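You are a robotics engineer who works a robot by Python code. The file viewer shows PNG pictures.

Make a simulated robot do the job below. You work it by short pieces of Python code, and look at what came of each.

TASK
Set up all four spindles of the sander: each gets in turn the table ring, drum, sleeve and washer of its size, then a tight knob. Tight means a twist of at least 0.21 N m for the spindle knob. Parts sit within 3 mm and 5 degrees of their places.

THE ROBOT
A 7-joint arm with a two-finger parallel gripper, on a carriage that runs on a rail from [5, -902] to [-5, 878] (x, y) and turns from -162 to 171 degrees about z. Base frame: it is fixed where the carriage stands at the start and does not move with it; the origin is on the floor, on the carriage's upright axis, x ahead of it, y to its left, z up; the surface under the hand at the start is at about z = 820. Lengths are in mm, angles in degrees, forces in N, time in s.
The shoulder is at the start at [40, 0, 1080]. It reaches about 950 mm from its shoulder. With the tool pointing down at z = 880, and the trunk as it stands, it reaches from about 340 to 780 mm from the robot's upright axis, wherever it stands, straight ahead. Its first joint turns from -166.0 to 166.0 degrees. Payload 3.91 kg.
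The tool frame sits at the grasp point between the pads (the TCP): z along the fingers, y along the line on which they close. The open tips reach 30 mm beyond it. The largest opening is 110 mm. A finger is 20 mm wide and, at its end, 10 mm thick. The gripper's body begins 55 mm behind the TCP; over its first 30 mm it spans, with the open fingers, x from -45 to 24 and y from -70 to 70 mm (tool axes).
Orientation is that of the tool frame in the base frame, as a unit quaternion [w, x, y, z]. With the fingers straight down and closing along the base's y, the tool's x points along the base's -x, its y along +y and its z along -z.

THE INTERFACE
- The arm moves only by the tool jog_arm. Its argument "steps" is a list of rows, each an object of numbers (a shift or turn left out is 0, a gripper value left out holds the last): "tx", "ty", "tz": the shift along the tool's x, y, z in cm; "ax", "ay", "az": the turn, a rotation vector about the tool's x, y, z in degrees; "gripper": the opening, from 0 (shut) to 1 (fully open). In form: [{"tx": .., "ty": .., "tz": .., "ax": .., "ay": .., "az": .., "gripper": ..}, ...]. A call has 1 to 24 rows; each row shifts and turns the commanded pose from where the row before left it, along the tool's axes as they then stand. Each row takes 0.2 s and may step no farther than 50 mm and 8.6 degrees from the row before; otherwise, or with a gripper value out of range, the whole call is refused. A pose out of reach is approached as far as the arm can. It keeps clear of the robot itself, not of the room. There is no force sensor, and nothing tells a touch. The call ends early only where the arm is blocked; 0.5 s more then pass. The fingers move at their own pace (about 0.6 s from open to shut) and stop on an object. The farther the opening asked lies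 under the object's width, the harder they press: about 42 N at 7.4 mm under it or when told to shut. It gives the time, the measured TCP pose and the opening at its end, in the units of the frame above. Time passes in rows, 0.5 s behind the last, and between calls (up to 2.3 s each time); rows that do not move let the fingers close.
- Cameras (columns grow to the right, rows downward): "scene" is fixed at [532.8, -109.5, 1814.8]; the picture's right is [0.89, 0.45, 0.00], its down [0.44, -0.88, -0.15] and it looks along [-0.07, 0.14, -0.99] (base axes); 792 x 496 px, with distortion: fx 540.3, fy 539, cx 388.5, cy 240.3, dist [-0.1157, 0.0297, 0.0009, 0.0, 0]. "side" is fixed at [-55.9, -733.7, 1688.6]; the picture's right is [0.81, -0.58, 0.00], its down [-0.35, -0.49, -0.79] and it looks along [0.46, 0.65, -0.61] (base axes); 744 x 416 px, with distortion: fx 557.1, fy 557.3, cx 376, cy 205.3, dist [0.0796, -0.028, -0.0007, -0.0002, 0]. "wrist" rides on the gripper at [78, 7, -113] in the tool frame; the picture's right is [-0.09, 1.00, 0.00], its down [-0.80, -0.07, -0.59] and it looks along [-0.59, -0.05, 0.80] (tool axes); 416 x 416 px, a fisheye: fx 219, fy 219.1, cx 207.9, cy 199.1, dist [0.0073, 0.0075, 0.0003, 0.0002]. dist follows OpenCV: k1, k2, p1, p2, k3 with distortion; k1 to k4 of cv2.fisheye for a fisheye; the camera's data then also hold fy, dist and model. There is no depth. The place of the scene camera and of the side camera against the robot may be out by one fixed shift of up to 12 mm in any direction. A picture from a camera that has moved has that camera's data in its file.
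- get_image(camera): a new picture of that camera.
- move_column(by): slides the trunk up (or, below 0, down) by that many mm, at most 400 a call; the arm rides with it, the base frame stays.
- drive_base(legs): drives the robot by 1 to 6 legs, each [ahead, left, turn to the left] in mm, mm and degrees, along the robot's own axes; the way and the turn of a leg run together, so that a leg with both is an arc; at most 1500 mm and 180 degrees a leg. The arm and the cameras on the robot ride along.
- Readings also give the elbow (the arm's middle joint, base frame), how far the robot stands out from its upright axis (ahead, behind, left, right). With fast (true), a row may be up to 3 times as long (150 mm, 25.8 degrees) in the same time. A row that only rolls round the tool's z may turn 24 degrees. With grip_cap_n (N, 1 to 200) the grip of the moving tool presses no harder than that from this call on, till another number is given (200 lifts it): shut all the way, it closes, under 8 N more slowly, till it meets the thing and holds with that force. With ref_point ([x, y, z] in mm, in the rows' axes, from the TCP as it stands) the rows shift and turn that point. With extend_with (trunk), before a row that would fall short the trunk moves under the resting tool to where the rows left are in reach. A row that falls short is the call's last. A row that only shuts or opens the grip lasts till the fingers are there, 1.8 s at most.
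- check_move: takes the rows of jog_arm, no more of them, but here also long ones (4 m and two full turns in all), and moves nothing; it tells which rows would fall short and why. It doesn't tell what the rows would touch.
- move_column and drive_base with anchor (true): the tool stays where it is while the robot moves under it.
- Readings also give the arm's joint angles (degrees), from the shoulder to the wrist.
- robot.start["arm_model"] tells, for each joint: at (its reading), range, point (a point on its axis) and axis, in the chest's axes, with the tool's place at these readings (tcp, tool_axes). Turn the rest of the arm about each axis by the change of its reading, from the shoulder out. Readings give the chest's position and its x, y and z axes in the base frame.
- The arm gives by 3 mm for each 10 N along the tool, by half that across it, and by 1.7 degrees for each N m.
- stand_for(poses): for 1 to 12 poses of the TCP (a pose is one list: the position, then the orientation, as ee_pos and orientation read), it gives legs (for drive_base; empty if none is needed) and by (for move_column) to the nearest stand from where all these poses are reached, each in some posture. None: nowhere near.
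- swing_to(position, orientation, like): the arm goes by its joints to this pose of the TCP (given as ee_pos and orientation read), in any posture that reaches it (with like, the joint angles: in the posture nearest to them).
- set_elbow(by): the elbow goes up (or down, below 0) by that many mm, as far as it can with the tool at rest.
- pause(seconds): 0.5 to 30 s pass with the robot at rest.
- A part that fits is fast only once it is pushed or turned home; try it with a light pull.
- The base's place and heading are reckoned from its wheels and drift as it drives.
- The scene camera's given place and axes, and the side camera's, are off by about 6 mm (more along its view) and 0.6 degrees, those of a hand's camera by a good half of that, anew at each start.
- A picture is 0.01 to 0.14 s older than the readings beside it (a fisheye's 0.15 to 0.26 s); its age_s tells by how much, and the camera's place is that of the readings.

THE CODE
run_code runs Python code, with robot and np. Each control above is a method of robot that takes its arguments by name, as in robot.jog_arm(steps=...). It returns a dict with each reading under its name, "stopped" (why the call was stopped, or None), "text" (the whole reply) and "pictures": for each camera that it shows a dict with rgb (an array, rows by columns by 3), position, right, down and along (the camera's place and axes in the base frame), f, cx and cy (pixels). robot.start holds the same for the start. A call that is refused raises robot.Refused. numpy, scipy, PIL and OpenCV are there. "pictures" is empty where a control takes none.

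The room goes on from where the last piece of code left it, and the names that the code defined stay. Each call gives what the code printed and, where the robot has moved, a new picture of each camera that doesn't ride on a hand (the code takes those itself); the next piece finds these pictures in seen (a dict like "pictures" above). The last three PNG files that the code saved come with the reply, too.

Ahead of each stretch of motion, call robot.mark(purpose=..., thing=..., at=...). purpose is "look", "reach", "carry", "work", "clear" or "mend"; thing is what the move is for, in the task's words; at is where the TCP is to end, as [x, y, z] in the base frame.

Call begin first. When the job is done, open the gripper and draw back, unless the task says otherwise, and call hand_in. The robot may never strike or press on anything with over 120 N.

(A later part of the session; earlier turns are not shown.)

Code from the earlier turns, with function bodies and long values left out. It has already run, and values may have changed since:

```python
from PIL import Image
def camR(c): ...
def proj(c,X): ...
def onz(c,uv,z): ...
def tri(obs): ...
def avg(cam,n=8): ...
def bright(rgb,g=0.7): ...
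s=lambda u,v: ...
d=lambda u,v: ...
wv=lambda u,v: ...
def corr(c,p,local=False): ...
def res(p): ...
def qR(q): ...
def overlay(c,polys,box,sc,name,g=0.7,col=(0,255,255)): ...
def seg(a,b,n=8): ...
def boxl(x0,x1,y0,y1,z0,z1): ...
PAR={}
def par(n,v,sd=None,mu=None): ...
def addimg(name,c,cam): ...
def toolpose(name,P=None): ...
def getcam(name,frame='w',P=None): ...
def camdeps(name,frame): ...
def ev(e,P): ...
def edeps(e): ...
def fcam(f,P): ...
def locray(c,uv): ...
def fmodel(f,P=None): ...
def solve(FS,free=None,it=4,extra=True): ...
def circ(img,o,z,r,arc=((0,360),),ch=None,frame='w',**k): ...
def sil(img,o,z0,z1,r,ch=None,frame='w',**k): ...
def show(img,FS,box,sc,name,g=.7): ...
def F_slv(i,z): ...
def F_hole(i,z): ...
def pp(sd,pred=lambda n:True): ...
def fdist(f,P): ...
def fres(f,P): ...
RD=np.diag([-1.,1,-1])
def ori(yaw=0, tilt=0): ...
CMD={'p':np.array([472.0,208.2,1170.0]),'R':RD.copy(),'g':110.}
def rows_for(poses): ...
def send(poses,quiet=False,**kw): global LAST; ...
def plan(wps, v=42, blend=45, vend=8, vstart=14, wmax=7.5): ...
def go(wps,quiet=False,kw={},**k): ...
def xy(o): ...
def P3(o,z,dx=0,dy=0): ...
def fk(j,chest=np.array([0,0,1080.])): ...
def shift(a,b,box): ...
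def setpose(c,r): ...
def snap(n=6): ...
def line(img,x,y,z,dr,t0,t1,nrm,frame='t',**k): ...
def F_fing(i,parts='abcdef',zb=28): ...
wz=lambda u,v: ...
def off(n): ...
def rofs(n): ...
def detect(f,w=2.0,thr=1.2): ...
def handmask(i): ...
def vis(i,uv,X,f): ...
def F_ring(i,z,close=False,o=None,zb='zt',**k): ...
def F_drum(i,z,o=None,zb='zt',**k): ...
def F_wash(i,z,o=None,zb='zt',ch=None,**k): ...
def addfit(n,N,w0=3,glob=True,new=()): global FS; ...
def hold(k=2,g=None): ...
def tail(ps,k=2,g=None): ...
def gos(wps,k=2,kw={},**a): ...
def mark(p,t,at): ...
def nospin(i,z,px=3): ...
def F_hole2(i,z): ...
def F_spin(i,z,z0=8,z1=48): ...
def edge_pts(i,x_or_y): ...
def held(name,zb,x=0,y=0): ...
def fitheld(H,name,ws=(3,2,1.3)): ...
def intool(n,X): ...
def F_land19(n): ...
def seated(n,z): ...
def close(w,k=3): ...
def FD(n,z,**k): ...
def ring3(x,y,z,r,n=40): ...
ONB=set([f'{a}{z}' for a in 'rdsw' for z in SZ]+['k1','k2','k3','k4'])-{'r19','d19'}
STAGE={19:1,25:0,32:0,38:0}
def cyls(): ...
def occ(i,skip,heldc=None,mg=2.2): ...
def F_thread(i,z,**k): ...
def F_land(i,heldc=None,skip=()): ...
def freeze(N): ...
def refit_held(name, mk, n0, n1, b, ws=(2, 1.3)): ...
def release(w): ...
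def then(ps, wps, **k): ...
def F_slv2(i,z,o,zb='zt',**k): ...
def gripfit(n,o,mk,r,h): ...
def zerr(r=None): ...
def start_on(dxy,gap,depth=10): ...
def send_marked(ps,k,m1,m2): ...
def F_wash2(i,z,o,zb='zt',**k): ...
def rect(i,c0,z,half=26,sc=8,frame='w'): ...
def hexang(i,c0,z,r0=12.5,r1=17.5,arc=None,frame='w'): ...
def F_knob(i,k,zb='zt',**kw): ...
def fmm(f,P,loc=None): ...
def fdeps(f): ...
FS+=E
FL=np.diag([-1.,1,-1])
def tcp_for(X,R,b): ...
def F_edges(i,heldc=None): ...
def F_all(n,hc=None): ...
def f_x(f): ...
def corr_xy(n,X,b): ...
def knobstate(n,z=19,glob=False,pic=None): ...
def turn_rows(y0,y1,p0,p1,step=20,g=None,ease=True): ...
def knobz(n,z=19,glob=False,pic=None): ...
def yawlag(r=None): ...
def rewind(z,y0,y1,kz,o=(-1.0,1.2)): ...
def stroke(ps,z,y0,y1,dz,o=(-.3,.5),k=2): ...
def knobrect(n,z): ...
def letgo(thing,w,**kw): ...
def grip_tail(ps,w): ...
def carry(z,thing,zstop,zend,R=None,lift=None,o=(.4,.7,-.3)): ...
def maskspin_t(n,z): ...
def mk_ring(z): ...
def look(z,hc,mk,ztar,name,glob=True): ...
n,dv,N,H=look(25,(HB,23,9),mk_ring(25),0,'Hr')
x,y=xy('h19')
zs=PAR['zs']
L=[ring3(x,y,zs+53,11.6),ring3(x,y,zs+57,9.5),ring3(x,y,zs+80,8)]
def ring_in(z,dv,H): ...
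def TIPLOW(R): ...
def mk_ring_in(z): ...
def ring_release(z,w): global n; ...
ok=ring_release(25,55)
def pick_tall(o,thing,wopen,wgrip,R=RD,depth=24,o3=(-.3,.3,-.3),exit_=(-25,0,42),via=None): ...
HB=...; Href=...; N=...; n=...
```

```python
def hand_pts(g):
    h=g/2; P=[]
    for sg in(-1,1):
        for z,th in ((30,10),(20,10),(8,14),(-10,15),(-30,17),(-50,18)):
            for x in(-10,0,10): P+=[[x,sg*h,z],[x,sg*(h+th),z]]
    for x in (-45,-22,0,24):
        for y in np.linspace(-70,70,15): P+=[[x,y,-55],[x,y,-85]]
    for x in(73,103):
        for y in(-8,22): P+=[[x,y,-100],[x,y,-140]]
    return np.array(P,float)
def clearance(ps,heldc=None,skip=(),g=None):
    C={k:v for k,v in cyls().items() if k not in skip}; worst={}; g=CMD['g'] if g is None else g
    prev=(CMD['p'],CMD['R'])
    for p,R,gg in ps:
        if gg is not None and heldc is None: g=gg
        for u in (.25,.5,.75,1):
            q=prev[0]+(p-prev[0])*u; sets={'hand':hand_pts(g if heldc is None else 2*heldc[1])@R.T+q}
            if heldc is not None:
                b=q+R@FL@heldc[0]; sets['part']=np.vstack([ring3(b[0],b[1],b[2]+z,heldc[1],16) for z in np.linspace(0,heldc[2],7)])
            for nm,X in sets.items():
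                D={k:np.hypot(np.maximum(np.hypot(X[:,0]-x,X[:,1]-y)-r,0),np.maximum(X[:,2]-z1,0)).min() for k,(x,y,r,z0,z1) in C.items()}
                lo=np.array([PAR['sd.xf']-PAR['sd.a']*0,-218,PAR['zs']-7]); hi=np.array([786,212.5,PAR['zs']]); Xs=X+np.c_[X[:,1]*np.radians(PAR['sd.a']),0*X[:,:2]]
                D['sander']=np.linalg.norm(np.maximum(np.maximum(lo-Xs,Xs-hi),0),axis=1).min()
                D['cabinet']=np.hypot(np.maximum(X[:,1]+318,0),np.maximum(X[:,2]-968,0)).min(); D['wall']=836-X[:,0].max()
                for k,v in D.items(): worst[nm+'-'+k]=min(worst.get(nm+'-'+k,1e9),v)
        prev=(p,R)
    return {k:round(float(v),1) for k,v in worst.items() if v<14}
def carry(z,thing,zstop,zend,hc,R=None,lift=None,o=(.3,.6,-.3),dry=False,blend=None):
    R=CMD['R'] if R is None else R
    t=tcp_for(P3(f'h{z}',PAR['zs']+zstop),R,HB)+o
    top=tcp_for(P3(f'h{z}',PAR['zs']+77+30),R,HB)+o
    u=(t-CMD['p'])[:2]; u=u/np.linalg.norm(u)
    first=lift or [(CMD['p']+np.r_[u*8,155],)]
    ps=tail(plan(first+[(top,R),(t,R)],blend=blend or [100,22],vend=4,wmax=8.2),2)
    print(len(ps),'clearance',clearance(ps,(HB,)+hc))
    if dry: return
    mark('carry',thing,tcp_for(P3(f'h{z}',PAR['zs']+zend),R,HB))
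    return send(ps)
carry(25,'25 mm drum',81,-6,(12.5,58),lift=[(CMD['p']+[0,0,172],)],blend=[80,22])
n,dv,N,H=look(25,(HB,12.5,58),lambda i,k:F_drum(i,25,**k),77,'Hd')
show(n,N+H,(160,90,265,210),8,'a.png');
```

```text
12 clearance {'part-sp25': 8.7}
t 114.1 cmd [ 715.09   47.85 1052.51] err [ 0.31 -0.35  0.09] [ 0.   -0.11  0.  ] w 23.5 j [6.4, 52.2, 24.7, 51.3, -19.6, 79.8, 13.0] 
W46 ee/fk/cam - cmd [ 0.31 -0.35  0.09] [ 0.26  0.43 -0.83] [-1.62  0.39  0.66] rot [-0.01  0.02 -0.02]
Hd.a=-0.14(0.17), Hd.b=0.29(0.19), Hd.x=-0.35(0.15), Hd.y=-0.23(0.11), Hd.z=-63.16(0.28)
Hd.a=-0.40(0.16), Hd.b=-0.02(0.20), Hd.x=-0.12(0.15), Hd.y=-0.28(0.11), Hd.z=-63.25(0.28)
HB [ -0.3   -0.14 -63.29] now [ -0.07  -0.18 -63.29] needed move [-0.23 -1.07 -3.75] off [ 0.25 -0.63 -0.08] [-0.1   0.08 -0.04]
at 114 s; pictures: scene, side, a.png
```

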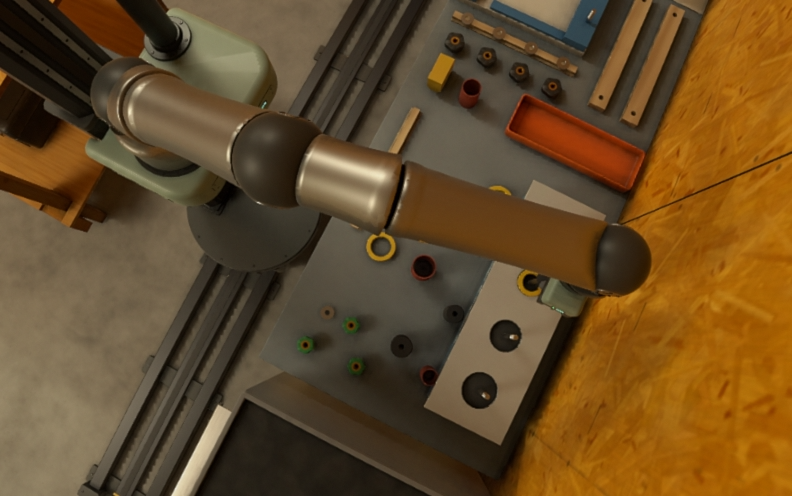

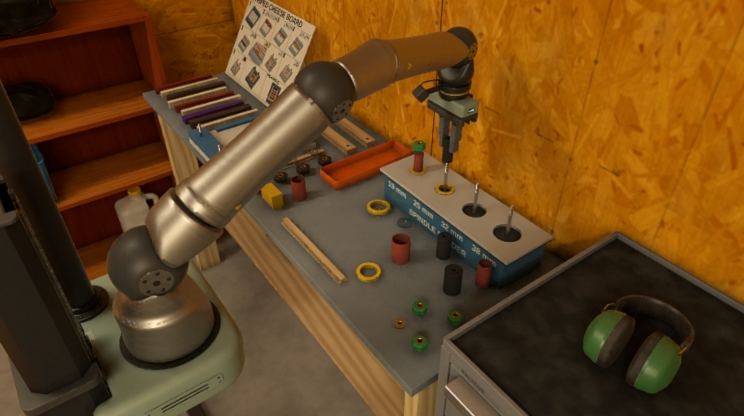

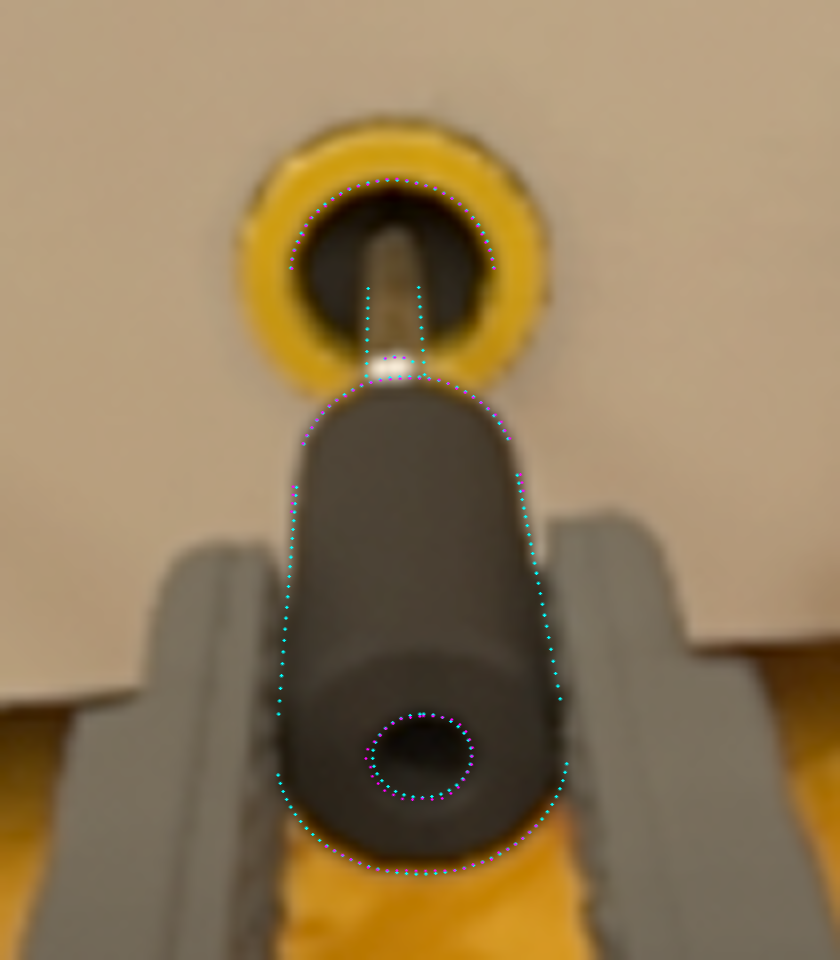

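```python
def slide_on(z,dv,mk,name,hc,zseat,press,v,depth=10,gain=.85,thr=3):
    global n
    n1=n; e=start_on(dv[:2]*gain,-dv[2],depth); n2=snap()
    o_,H=refit_held(name,mk,n1,n2,HB); print('z error',e)
    if not(e<thr and np.abs(o_[1]-o_[0])[:3].max()<1):
        show(n2,H,(150,90,275,230),7,'a.png'); print('NOT FREE'); return False
    t=np.r_[CMD['p'][:2],tcp_for(P3(f'h{z}',PAR['zs']+zseat),CMD['R'],HB)[2]-press]
    gos([(t,)],v=v,vend=3,k=2)
    n=snap(); N=[f for f in F_all(n,(HB,)+hc) if f['o'] not in(f'h{z}',f'R{z}')]; addfit(n,N,2.5,glob=False)
    print('seat minus part bottom',corr_xy(n,P3(f'h{z}',PAR['zs']+zseat),HB),'off',off(n))
    show(n,[dict(f,img=n,uv=np.zeros((0,2))) for f in H],(150,100,275,230),7,'a.png'); return True
ok=slide_on(25,dv,lambda i,k:F_drum(i,25,**k),'Hd',(12.5,58),-6,2.2,18)
```

```text
t 115.4 cmd [ 714.89   46.94 1038.76] err [0.71 0.66 1.54] [-0.23 -0.23 -0.11] w 23.5 j [7.4, 52.6, 26.4, 53.3, -21.4, 77.9, 14.1] 
W47 ee/fk/cam - cmd [0.71 0.66 1.54] [-0.23  1.   -0.69] [-2.93  0.76  0.69] rot [-0.17 -0.15 -0.07]
Hd.a=-0.40(0.16), Hd.b=-0.02(0.20), Hd.x=-0.12(0.15), Hd.y=-0.28(0.11), Hd.z=-63.25(0.28)
Hd.a=-0.29(0.16), Hd.b=-0.17(0.21), Hd.x=-0.03(0.16), Hd.y=-0.17(0.11), Hd.z=-63.23(0.28)
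z error 0.4234575766263333
t 116.9 cmd [714.89  46.94 963.64] err [-0.79 -1.04  2.86] [ 0.   -0.11 -0.11] w 23.5 j [7.6, 56.0, 24.9, 58.4, -21.9, 69.5, 14.9] 
W48 ee/fk/cam - cmd [-0.79 -1.04  2.86] [0.73 0.82 2.72] [-0.3   0.61  4.45] rot [-0.01 -0.09 -0.03]
seat minus part bottom [-0.2   0.01 -0.28] off [-0.05 -0.33 -2.48]
at 117 s; pictures: scene, side, a.png
```

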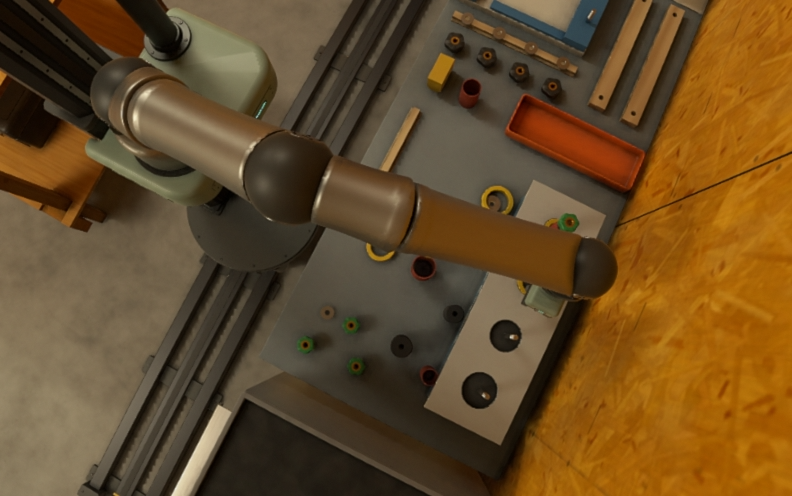

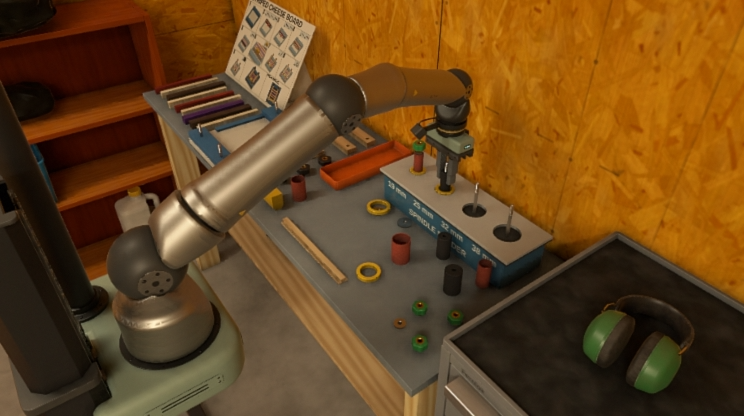

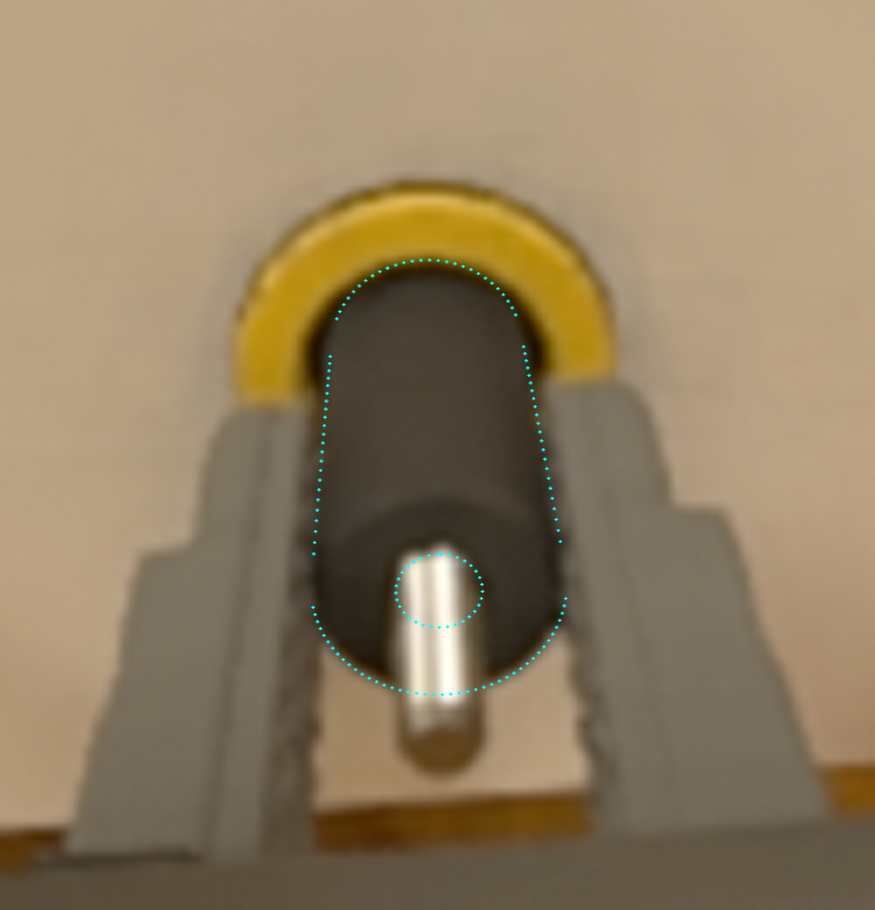

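```python
STAGE[25]=2
print('body foot',onz(getcam('W45'),[[150+900/8,110+553/8],[150+990/8,110+546/8]],PAR['zt']))
FH=RD.copy()
def setheld(tilt):
    global FH,FL
    FH=ori(0,tilt); FL=FH.T
_getcam=getcam
def getcam(name,frame='w',P=None):
    if frame!='h': return _getcam(name,frame,P)
    k=_getcam(name,'t',P); Q=FH@RD.T; k['position']=Q@k['position']; k['right'],k['down'],k['along']=camR(k)@Q.T; return k
def intool(n,X):
    p,R=toolpose(n); return FH@R.T@(np.array(X)-p)
_held=held
def held(name,zb,x=0,y=0):
    k=_held(name,zb,x,y); k['frame']='h'; return k
_occ=occ
def occ(i,skip,heldc=None,mg=2.2):
    if heldc is not None: heldc=(RD@FL@heldc[0],)+tuple(heldc[1:])
    return _occ(i,skip,heldc,mg)
R=ori(0,15); ax=R[:,2]
tip=P3('s25',PAR['zt']+35,dx=1); t=tip-30*ax+np.array([0,0,-.3]); print(ax,t)
ps=plan([(CMD['p']+[-40,-4,32],ori(0,2),44),(t-ax*100,R,43),(t,R,43)],blend=[30,45],vend=5)
print(len(ps),clearance(ps,skip=['s25','sp25','st25'],g=42),robot.check_move(steps=rows_for(ps))['text'])
print(np.array([q[0] for q in ps]))
```

```text
body foot [[651.34  54.28 819.92]
 [651.14  65.83 819.92]]
[ 0.26  0.   -0.97] [ 628.99 -172.32  883.6 ]
12 {'hand-sander': 10.6} every row is in reach
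[[ 700.82   45.53  974.9 ]
 [ 679.43   37.38  989.9 ]
 [ 662.41    5.5   992.95]
 [ 649.92  -31.96  990.27]
 [ 637.43  -69.41  987.58]
 [ 624.94 -106.86  984.89]
 [ 612.89 -144.23  980.67]
 [ 610.44 -169.43  956.63]
 [ 617.06 -172.32  928.13]
 [ 622.88 -172.32  906.43]
 [ 626.85 -172.32  891.58]
 [ 628.99 -172.32  883.6 ]]
at 117 s; pictures: scene, side
```

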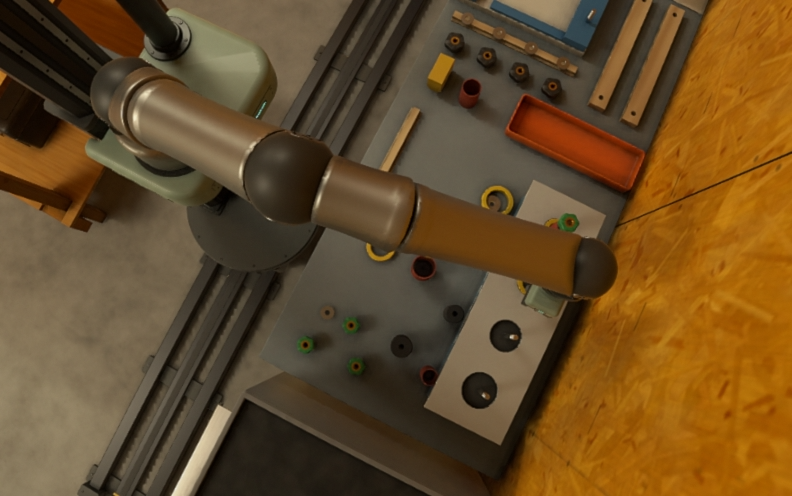

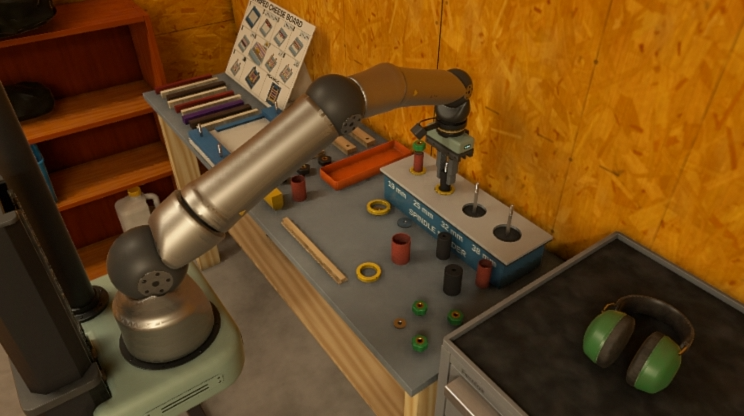

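```python
letgo('25 mm drum',43)
setheld(15)
tip=P3('s25',PAR['zt']+35,dx=0); t=tip-30*ax+np.array([0,-.3,-.3])
mark('reach','25 mm sleeve',t)
ps=plan([(CMD['p']+[-44,-2,32],ori(0,2),44),(t-ax*100,R,44),(t,R,44)],blend=[24,45],vend=5)
send(grip_tail(ps,24))
n=snap(); ONB.discard('s25')
HB,N,G,sd=gripfit(n,'s25',lambda i,g:F_slv2(i,25,g),14.5,59); Href=n
pp(sd,lambda k:k in('hs','so25','si25'))
show(n,N+G,(150,110,275,230),8,'a.png');show(n,N,(0,0,416,260),3,'b.png');
```

```text
t 121.2 cmd [ 627.99 -172.62  883.6 ] err [1.01 0.12 2.  ] [ 0.11 -0.06  0.01] w 28.2 j [34.5, 46.9, 23.6, 93.5, -24.3, 29.7, -0.1] 
W49 ee/fk/cam - cmd [1.01 0.12 2.  ] [ 0.23 -0.58  1.08] [-1.28  0.12  2.45] rot [ 0.11 -0.06  0.03]
bottom in hand [  7.14  -0.19 -63.91] off [-0.43  0.2  -0.35] [ 0.21 -0.04  0.1 ] [np.float64(0.16), np.float64(0.27), np.float64(-0.16), np.float64(-0.0)]
hs=57.21(0.12), si25=12.39(0.13), so25=14.69(0.06)
at 121 s; pictures: scene, side, a.png, b.png
```

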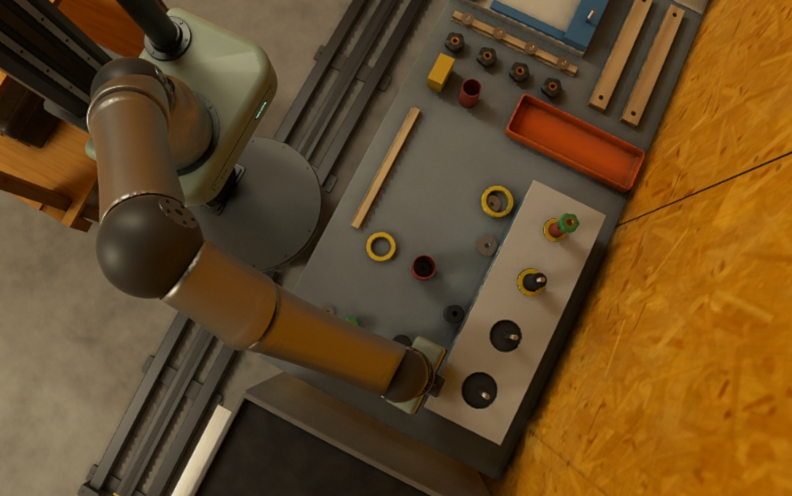

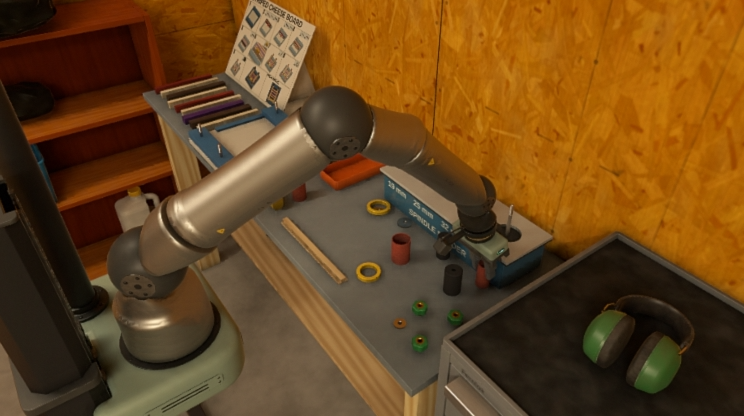

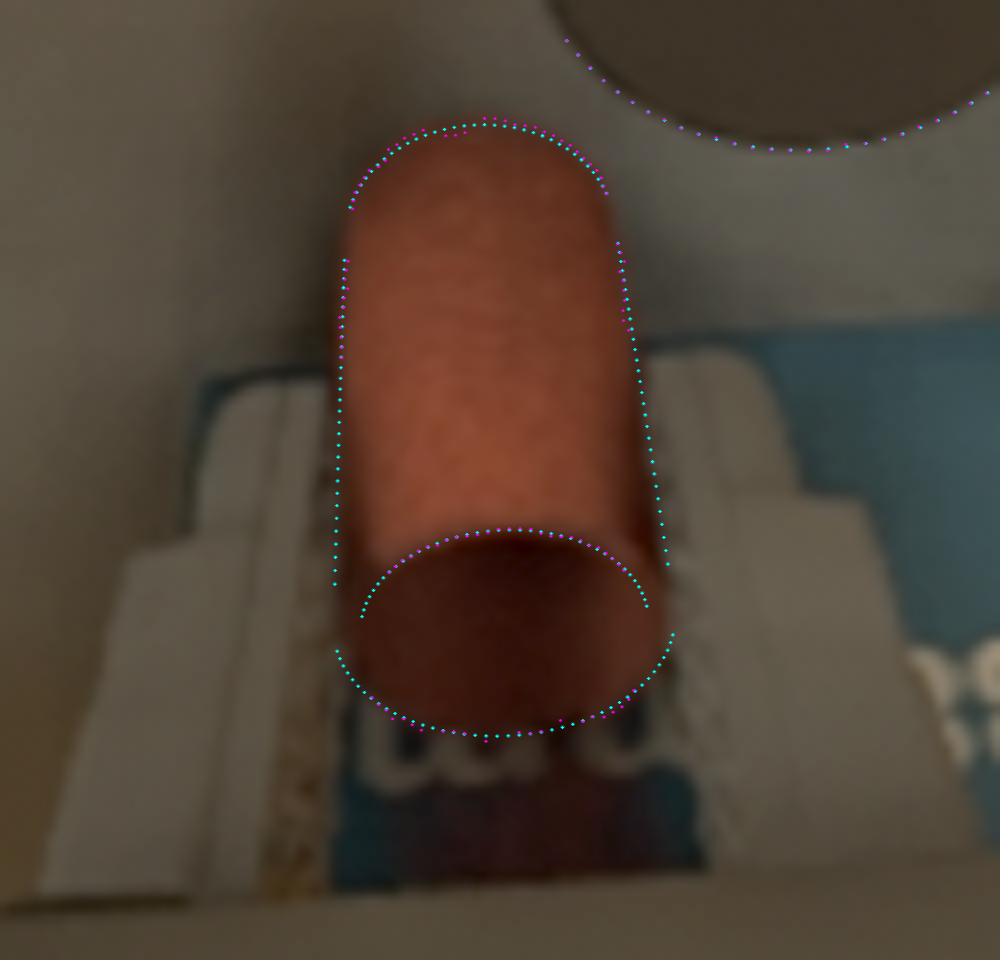

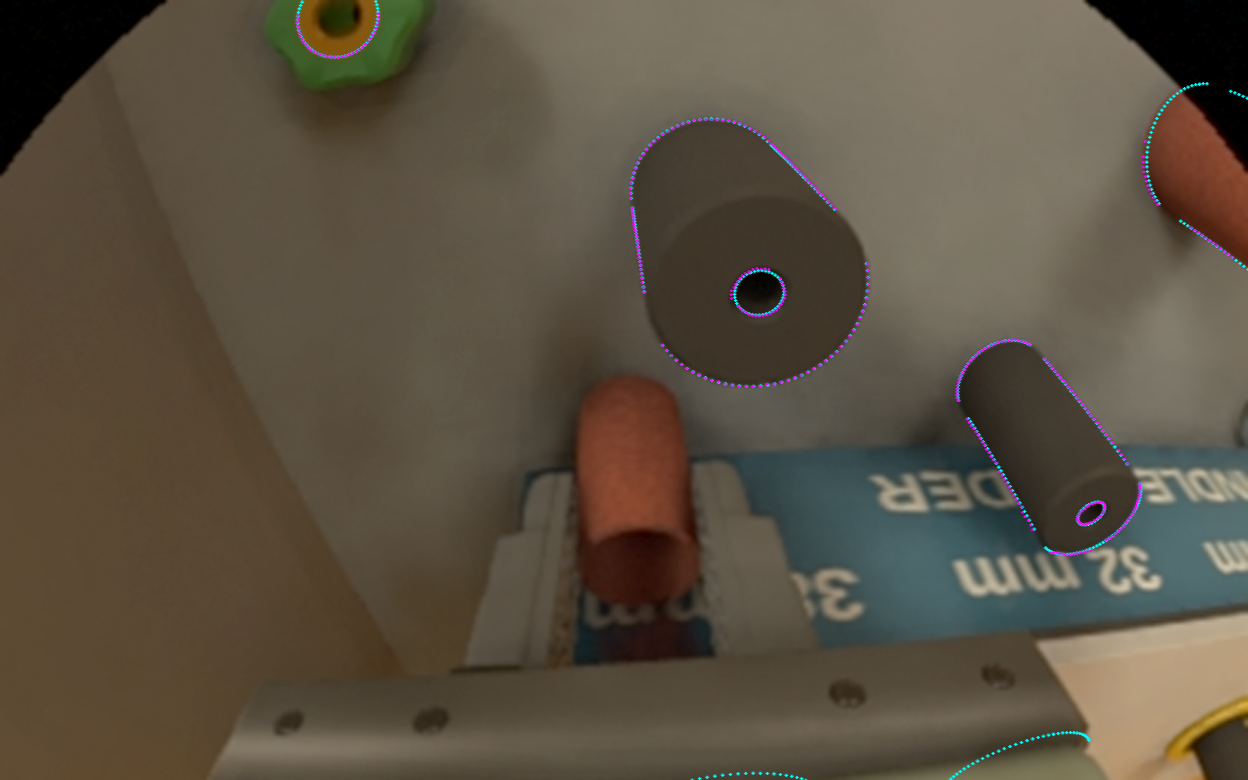

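```python
lift=[(CMD['p']+[-16,0,9],),(CMD['p']+[-17,6,175],)]
ps=plan(lift+[(CMD['p']+[60,150,200],)],blend=[12,70])
print(np.array([q[0]-CMD['p'] for q in ps[:6]]))
carry(25,'25 mm sleeve',57,-6,(14.6,58),lift=lift,blend=[12,70,22],dry=True)
carry(25,'25 mm sleeve',57,-6,(14.6,58),lift=lift,blend=[12,70,22])
n,dv,N,H=look(25,(HB,14.6,58),lambda i,k:F_slv2(i,25,**k),53,'Hs')
show(n,N+H,(150,70,275,220),7,'a.png');show(n,N,(0,0,416,260),3,'b.png');
```

```text
[[-13.76   0.12  11.17]
 [-16.18   1.07  38.53]
 [-16.4    2.41  75.55]
 [-16.46   4.16 114.99]
 [-11.44  15.23 152.18]
 [  2.15  41.63 177.37]]
16 clearance {'part-sp25': 9.9, 'part-st25': 0.7, 'part-sander': 11.0}
16 clearance {'part-sp25': 9.9, 'part-st25': 0.7, 'part-sander': 11.0}
t 124.5 cmd [ 707.59   47.91 1029.25] err [ 2.01 -0.01  1.95] [ 0.11 -0.06  0.01] w 28.2 j [11.8, 43.1, 27.6, 74.1, -25.4, 53.1, 19.6] 
W50 ee/fk/cam - cmd [ 2.01 -0.01  1.95] [ 2.5   0.46 -0.6 ] [1.25 0.82 2.28] rot [ 0.1  -0.03  0.11]
Hs.a=-0.11(0.16), Hs.b=0.41(0.17), Hs.x=6.48(0.20), Hs.y=-0.14(0.09), Hs.z=-63.75(0.22)
Hs.a=-0.13(0.15), Hs.b=0.58(0.16), Hs.x=6.39(0.18), Hs.y=-0.14(0.10), Hs.z=-63.91(0.20)
HB [  7.14  -0.19 -63.91] now [  7.05  -0.19 -63.91] needed move [-2.08 -0.86 -4.86] off [-1.86 -0.24 -1.16] [ 0.01 -0.01  0.05]
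at 125 s; pictures: scene, side, a.png, b.png
```

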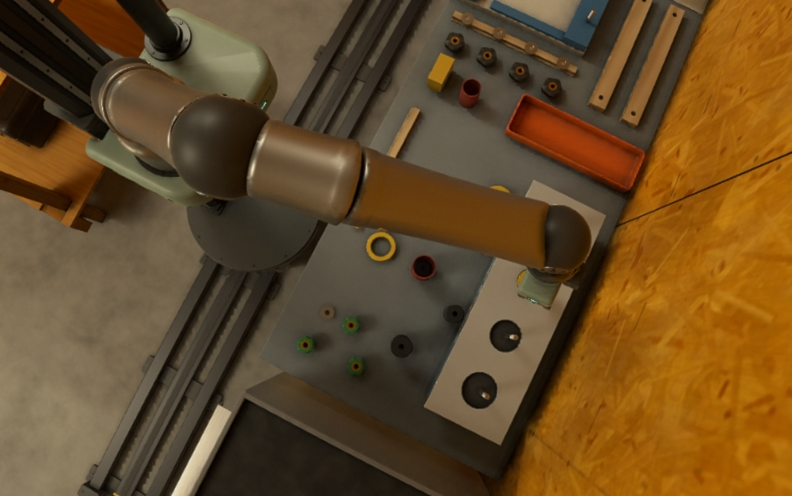

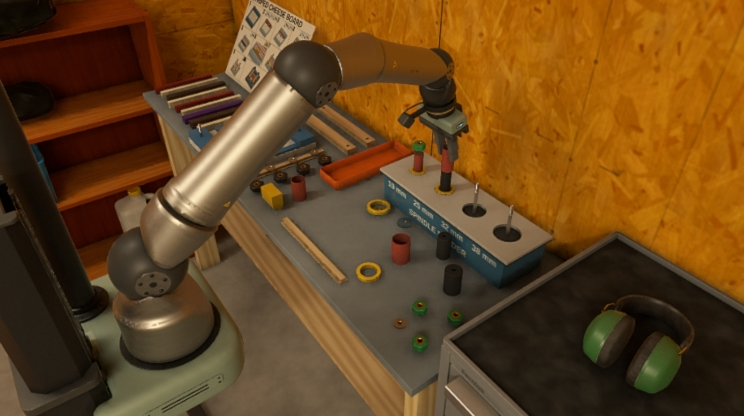

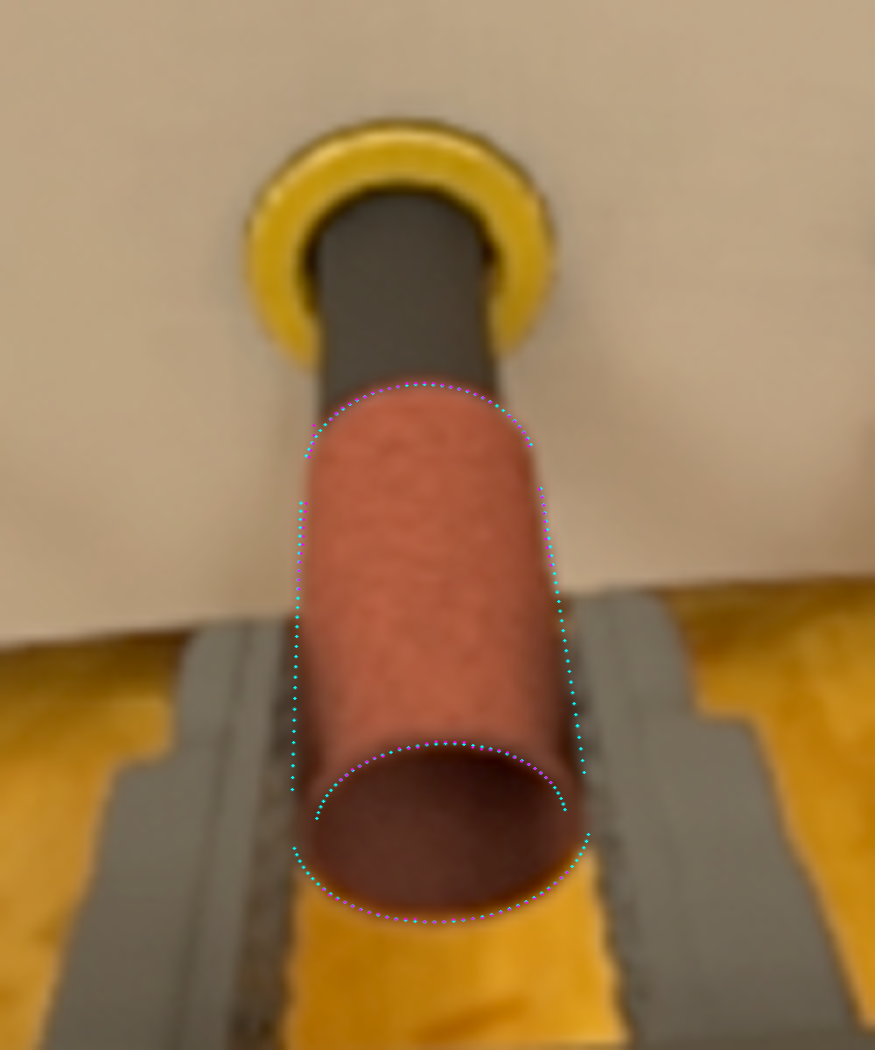

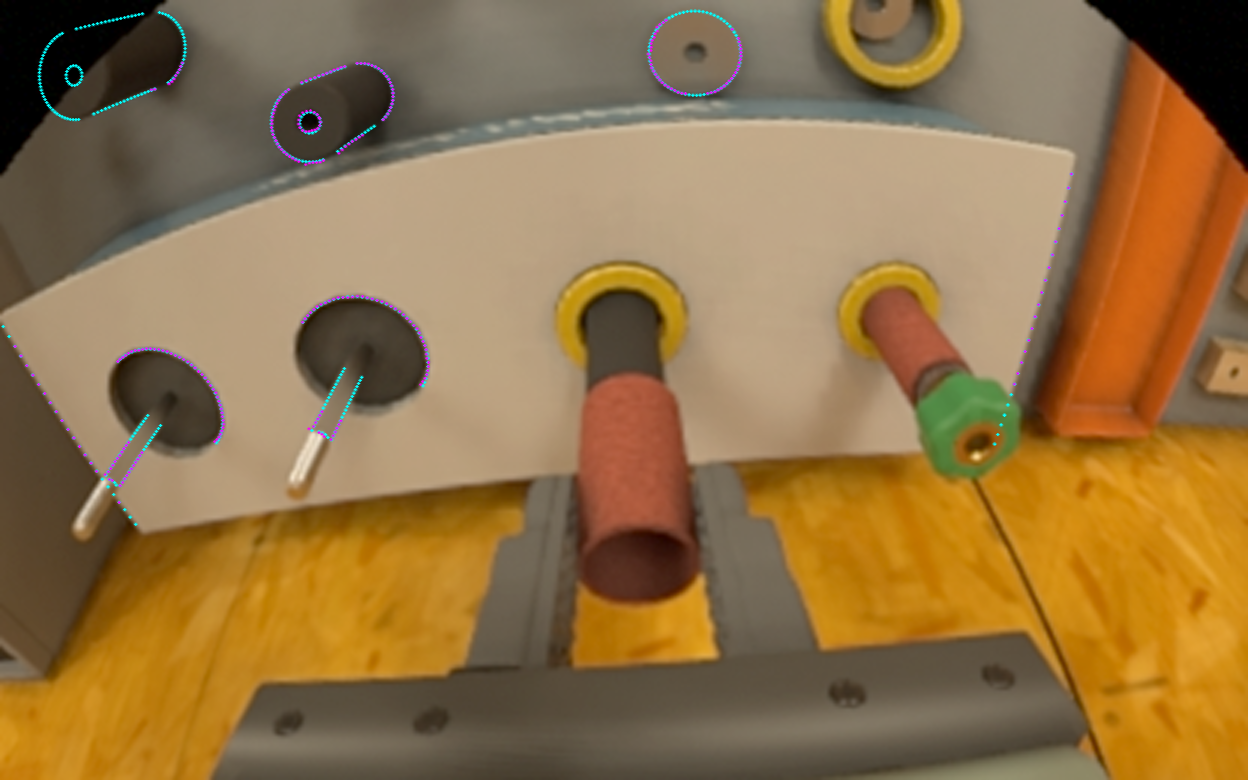

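```python
HB[0]=6.75
p=CMD['p'].copy()
send(tail([(p+[-1.0,-.5,-1.2],R,None),(p+[-1.7,-.85,-2.6],R,None)],2))
n,dv,N,H=look(25,(HB,14.6,58),lambda i,k:F_slv2(i,25,**k),53,'Hs',glob=False)
par('D25.x',PAR['h25.x'],.3);par('D25.y',PAR['h25.y'],.5)
Dd=[sil(n,'D25',('zs',28),('zs',45),'rd25','-Y',mask=occ(n,['sp25','st25'],(HB,14.6,59),1.2))]
for f in Dd: detect(f,2)
solve(Dd,lambda k:k[:3]=='D25'); print(xy('D25')-xy('h25'))
show(n,N+H+Dd,(150,70,275,220),7,'a.png');
```

```text
t 125.4 cmd [ 705.89   47.06 1026.65] err [ 1.81 -1.36  0.05] [ 0.11 -0.17  0.01] w 28.2 j [12.1, 42.9, 27.5, 75.1, -25.4, 52.2, 19.6] 
W51 ee/fk/cam - cmd [ 1.81 -1.36  0.05] [ 2.11 -0.71 -1.75] [-0.26  0.17  2.08] rot [ 0.14 -0.12  0.09]
Hs.a=-0.11(0.16), Hs.b=0.41(0.17), Hs.x=6.47(0.20), Hs.y=-0.14(0.09), Hs.z=-63.73(0.22)
Hs.a=-0.05(0.16), Hs.b=0.59(0.16), Hs.x=6.37(0.19), Hs.y=-0.06(0.10), Hs.z=-63.88(0.20)
HB [  6.75  -0.19 -63.91] now [  6.65  -0.11 -63.91] needed move [ 0.57  0.68 -0.96] off [-1.24  0.59  0.15] [ 0.06 -0.07  0.08]
[-0.11 -0.02]
at 125 s; pictures: scene, side, a.png
```

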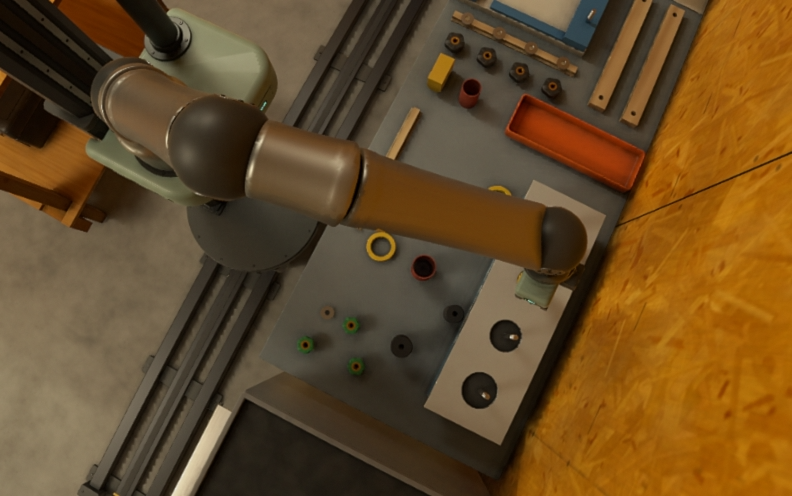

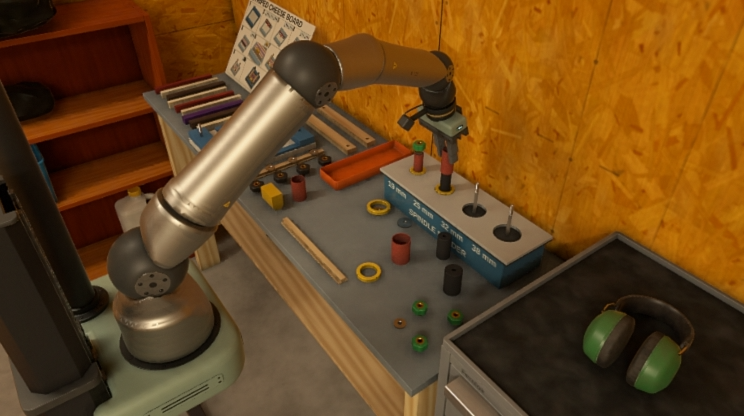

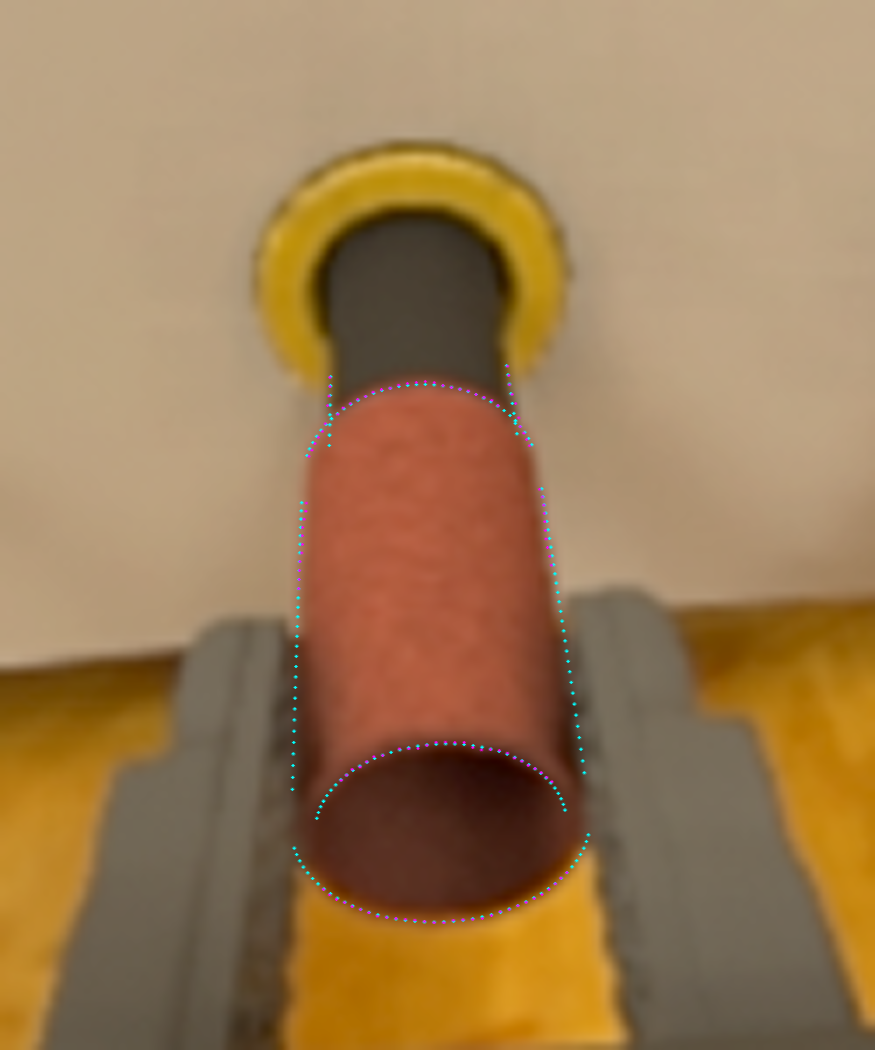

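```python
ok=slide_on(25,dv,lambda i,k:F_slv2(i,25,**k),'Hs',(14.6,58),-6,2.2,14,depth=9,gain=.65)
```

```text
t 126.6 cmd [ 706.26   47.5  1016.69] err [ 2.24 -1.    1.01] [ 0.11 -0.06  0.01] w 28.2 j [11.8, 43.5, 27.1, 75.6, -25.6, 51.2, 20.0] 
W52 ee/fk/cam - cmd [ 2.24 -1.    1.01] [ 1.74  0.16 -1.75] [ 0.88 -0.55  1.38] rot [ 0.13 -0.05  0.05]
Hs.a=-0.05(0.16), Hs.b=0.59(0.16), Hs.x=6.37(0.19), Hs.y=-0.06(0.10), Hs.z=-63.88(0.20)
Hs.a=-0.08(0.15), Hs.b=0.57(0.17), Hs.x=6.41(0.19), Hs.y=-0.10(0.09), Hs.z=-63.92(0.20)
z error -0.3711665640020101
t 128.1 cmd [706.26  47.5  964.35] err [1.64 0.6  3.85] [ 0.11 -0.17  0.01] w 28.2 j [10.7, 46.5, 24.9, 78.1, -27.1, 45.5, 21.7] 
W53 ee/fk/cam - cmd [1.64 0.6  3.85] [2.17 0.18 2.66] [-1.54  1.71  3.88] rot [ 0.08 -0.12  0.05]
seat minus part bottom [ 0.41 -0.44 -1.04] off [-0.95 -0.27 -3.23]
at 128 s; pictures: scene, side, a.png
```

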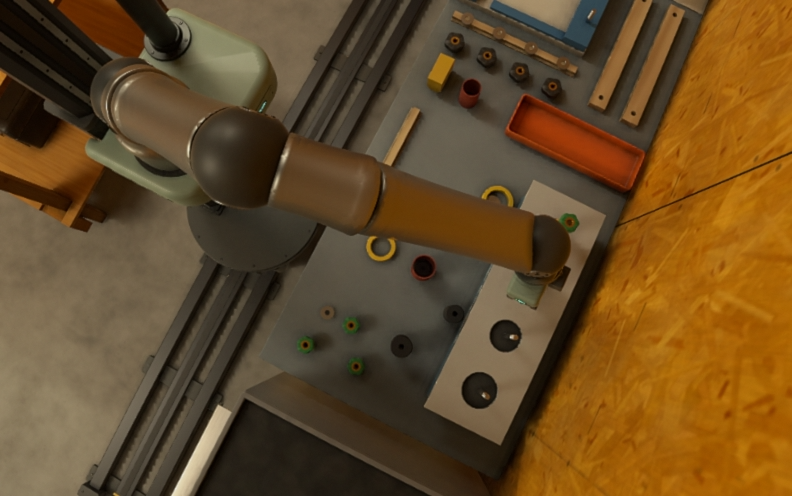

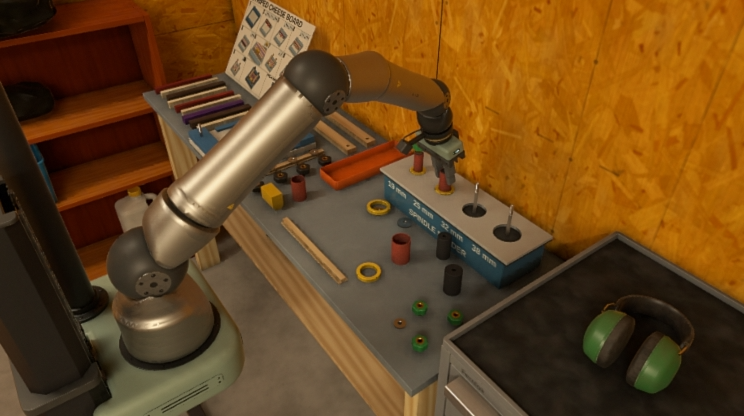

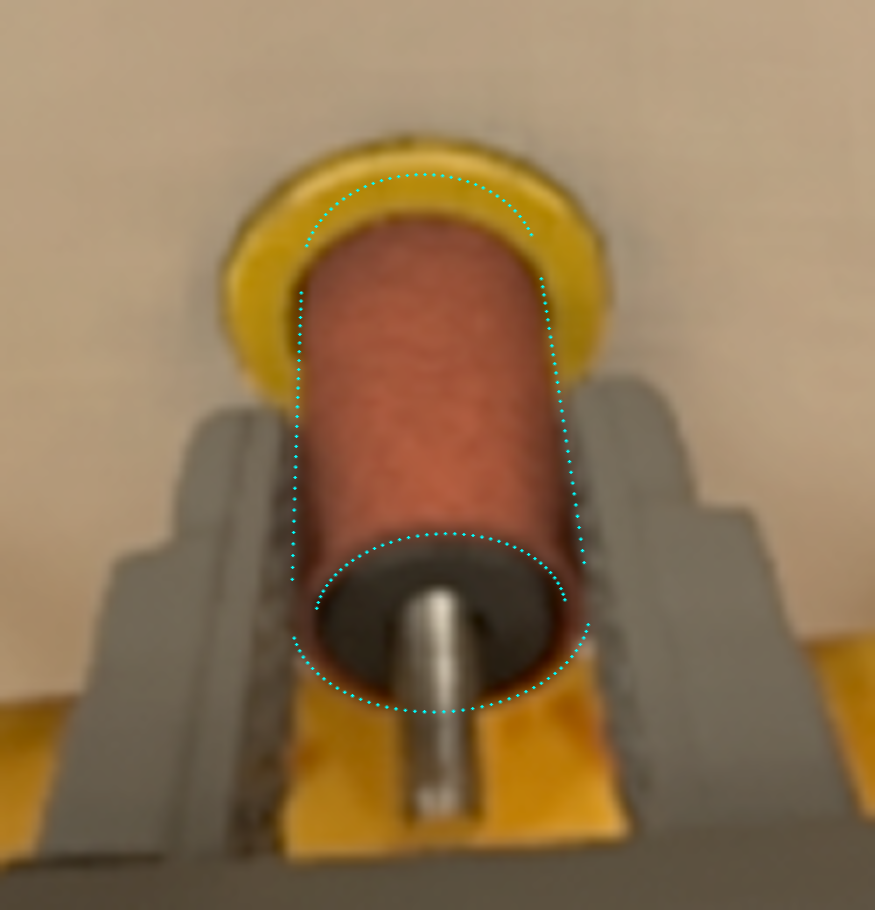

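```python
STAGE[25]=3
letgo('25 mm sleeve',44); setheld(0)
def pick_washer(z,wopen,R=RD,tilt=0,exit_=(-30,-2,34),via=None,o3=(0.3,-.3,-.7),skip=(),dry=False,Rex=None):
    ax=R[:,2]; t=P3(f'w{z}',PAR['zt']+10*np.sin(np.radians(tilt)))-30*ax+o3
    wp=[(CMD['p']+exit_,Rex,None)]+(via or [(np.r_[t[:2]+[6,6],965],R,wopen)])+[(t,R,wopen)]
    ps=tail(plan(wp,blend=[26]+[55]*(len(wp)-2),vend=2.5),2)
    print(len(ps),clearance(ps,skip=[f'w{z}']+list(skip)))
    if dry: return
    mark('reach',f'{z} mm washer',t); send(ps)
    n=snap(); N=F_land(n,skip=[f'w{z}']); addfit(n,N,2.5,glob=False)
    Wf=F_wash2(n,z,f'w{z}')
    for w_ in (2.5,1.3):
        for f in Wf: detect(f,w_)
        solve(Wf,lambda k:k[:4]==f'w{z}.',extra=False)
    FS.extend(Wf); solve(FS,it=1)
    b=intool(n,P3(f'w{z}',PAR['zt'])); print('washer in hand',b,'off',off(n),rofs(n))
    show(n,N+Wf,(140,120,285,220),7,'b.png'); return b
b=pick_washer(25,36,skip=['sp25','st25'],Rex=ori(0,13))
if -30.9<b[2]<-29 and abs(b[0])<2.5:
    send(hold(1,20.5)+hold(1))
    n=snap(); ONB.discard('w25')
    HB,N,G,sd=gripfit(n,'w25',lambda i,g:F_wash2(i,25,g),12.5,3); Href=n
    show(n,N+G,(160,125,265,210),9,'a.png')
```

```text
17 {}
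t 132.2 cmd [ 423.37 -158.4   849.35] err [ 0.53 -0.7   1.15] [ 0.23 -0.11  0.11] w 36.0 j [39.4, 35.8, 19.7, 123.7, -27.9, 24.7, 2.5] 
W54 ee/fk/cam - cmd [ 0.53 -0.7   1.15] [ 0.52 -0.29 -0.4 ] [-0.74 -0.52  0.84] rot [ 0.13 -0.    0.09]
washer in hand [ -1.24   0.28 -29.36] off [-0.87  0.12 -0.08] [ 0.15 -0.    0.06]
t 133.1 cmd [ 423.37 -158.4   849.35] err [ 0.53 -0.8   1.25] [ 0.11 -0.23  0.11] w 23.6 j [39.4, 35.7, 19.7, 123.7, -28.0, 24.6, 2.4] 
W55 ee/fk/cam - cmd [ 0.53 -0.8   1.25] [ 1.2  -0.67  0.2 ] [-0.66 -0.63  0.87] rot [ 0.04 -0.13  0.17]
bottom in hand [ -1.59  -0.07 -29.44] off [-1.03 -0.24 -0.15] [ 0.06 -0.11  0.11] [np.float64(-0.01), np.float64(-0.06)]
at 133 s; pictures: scene, side, b.png, a.png
```

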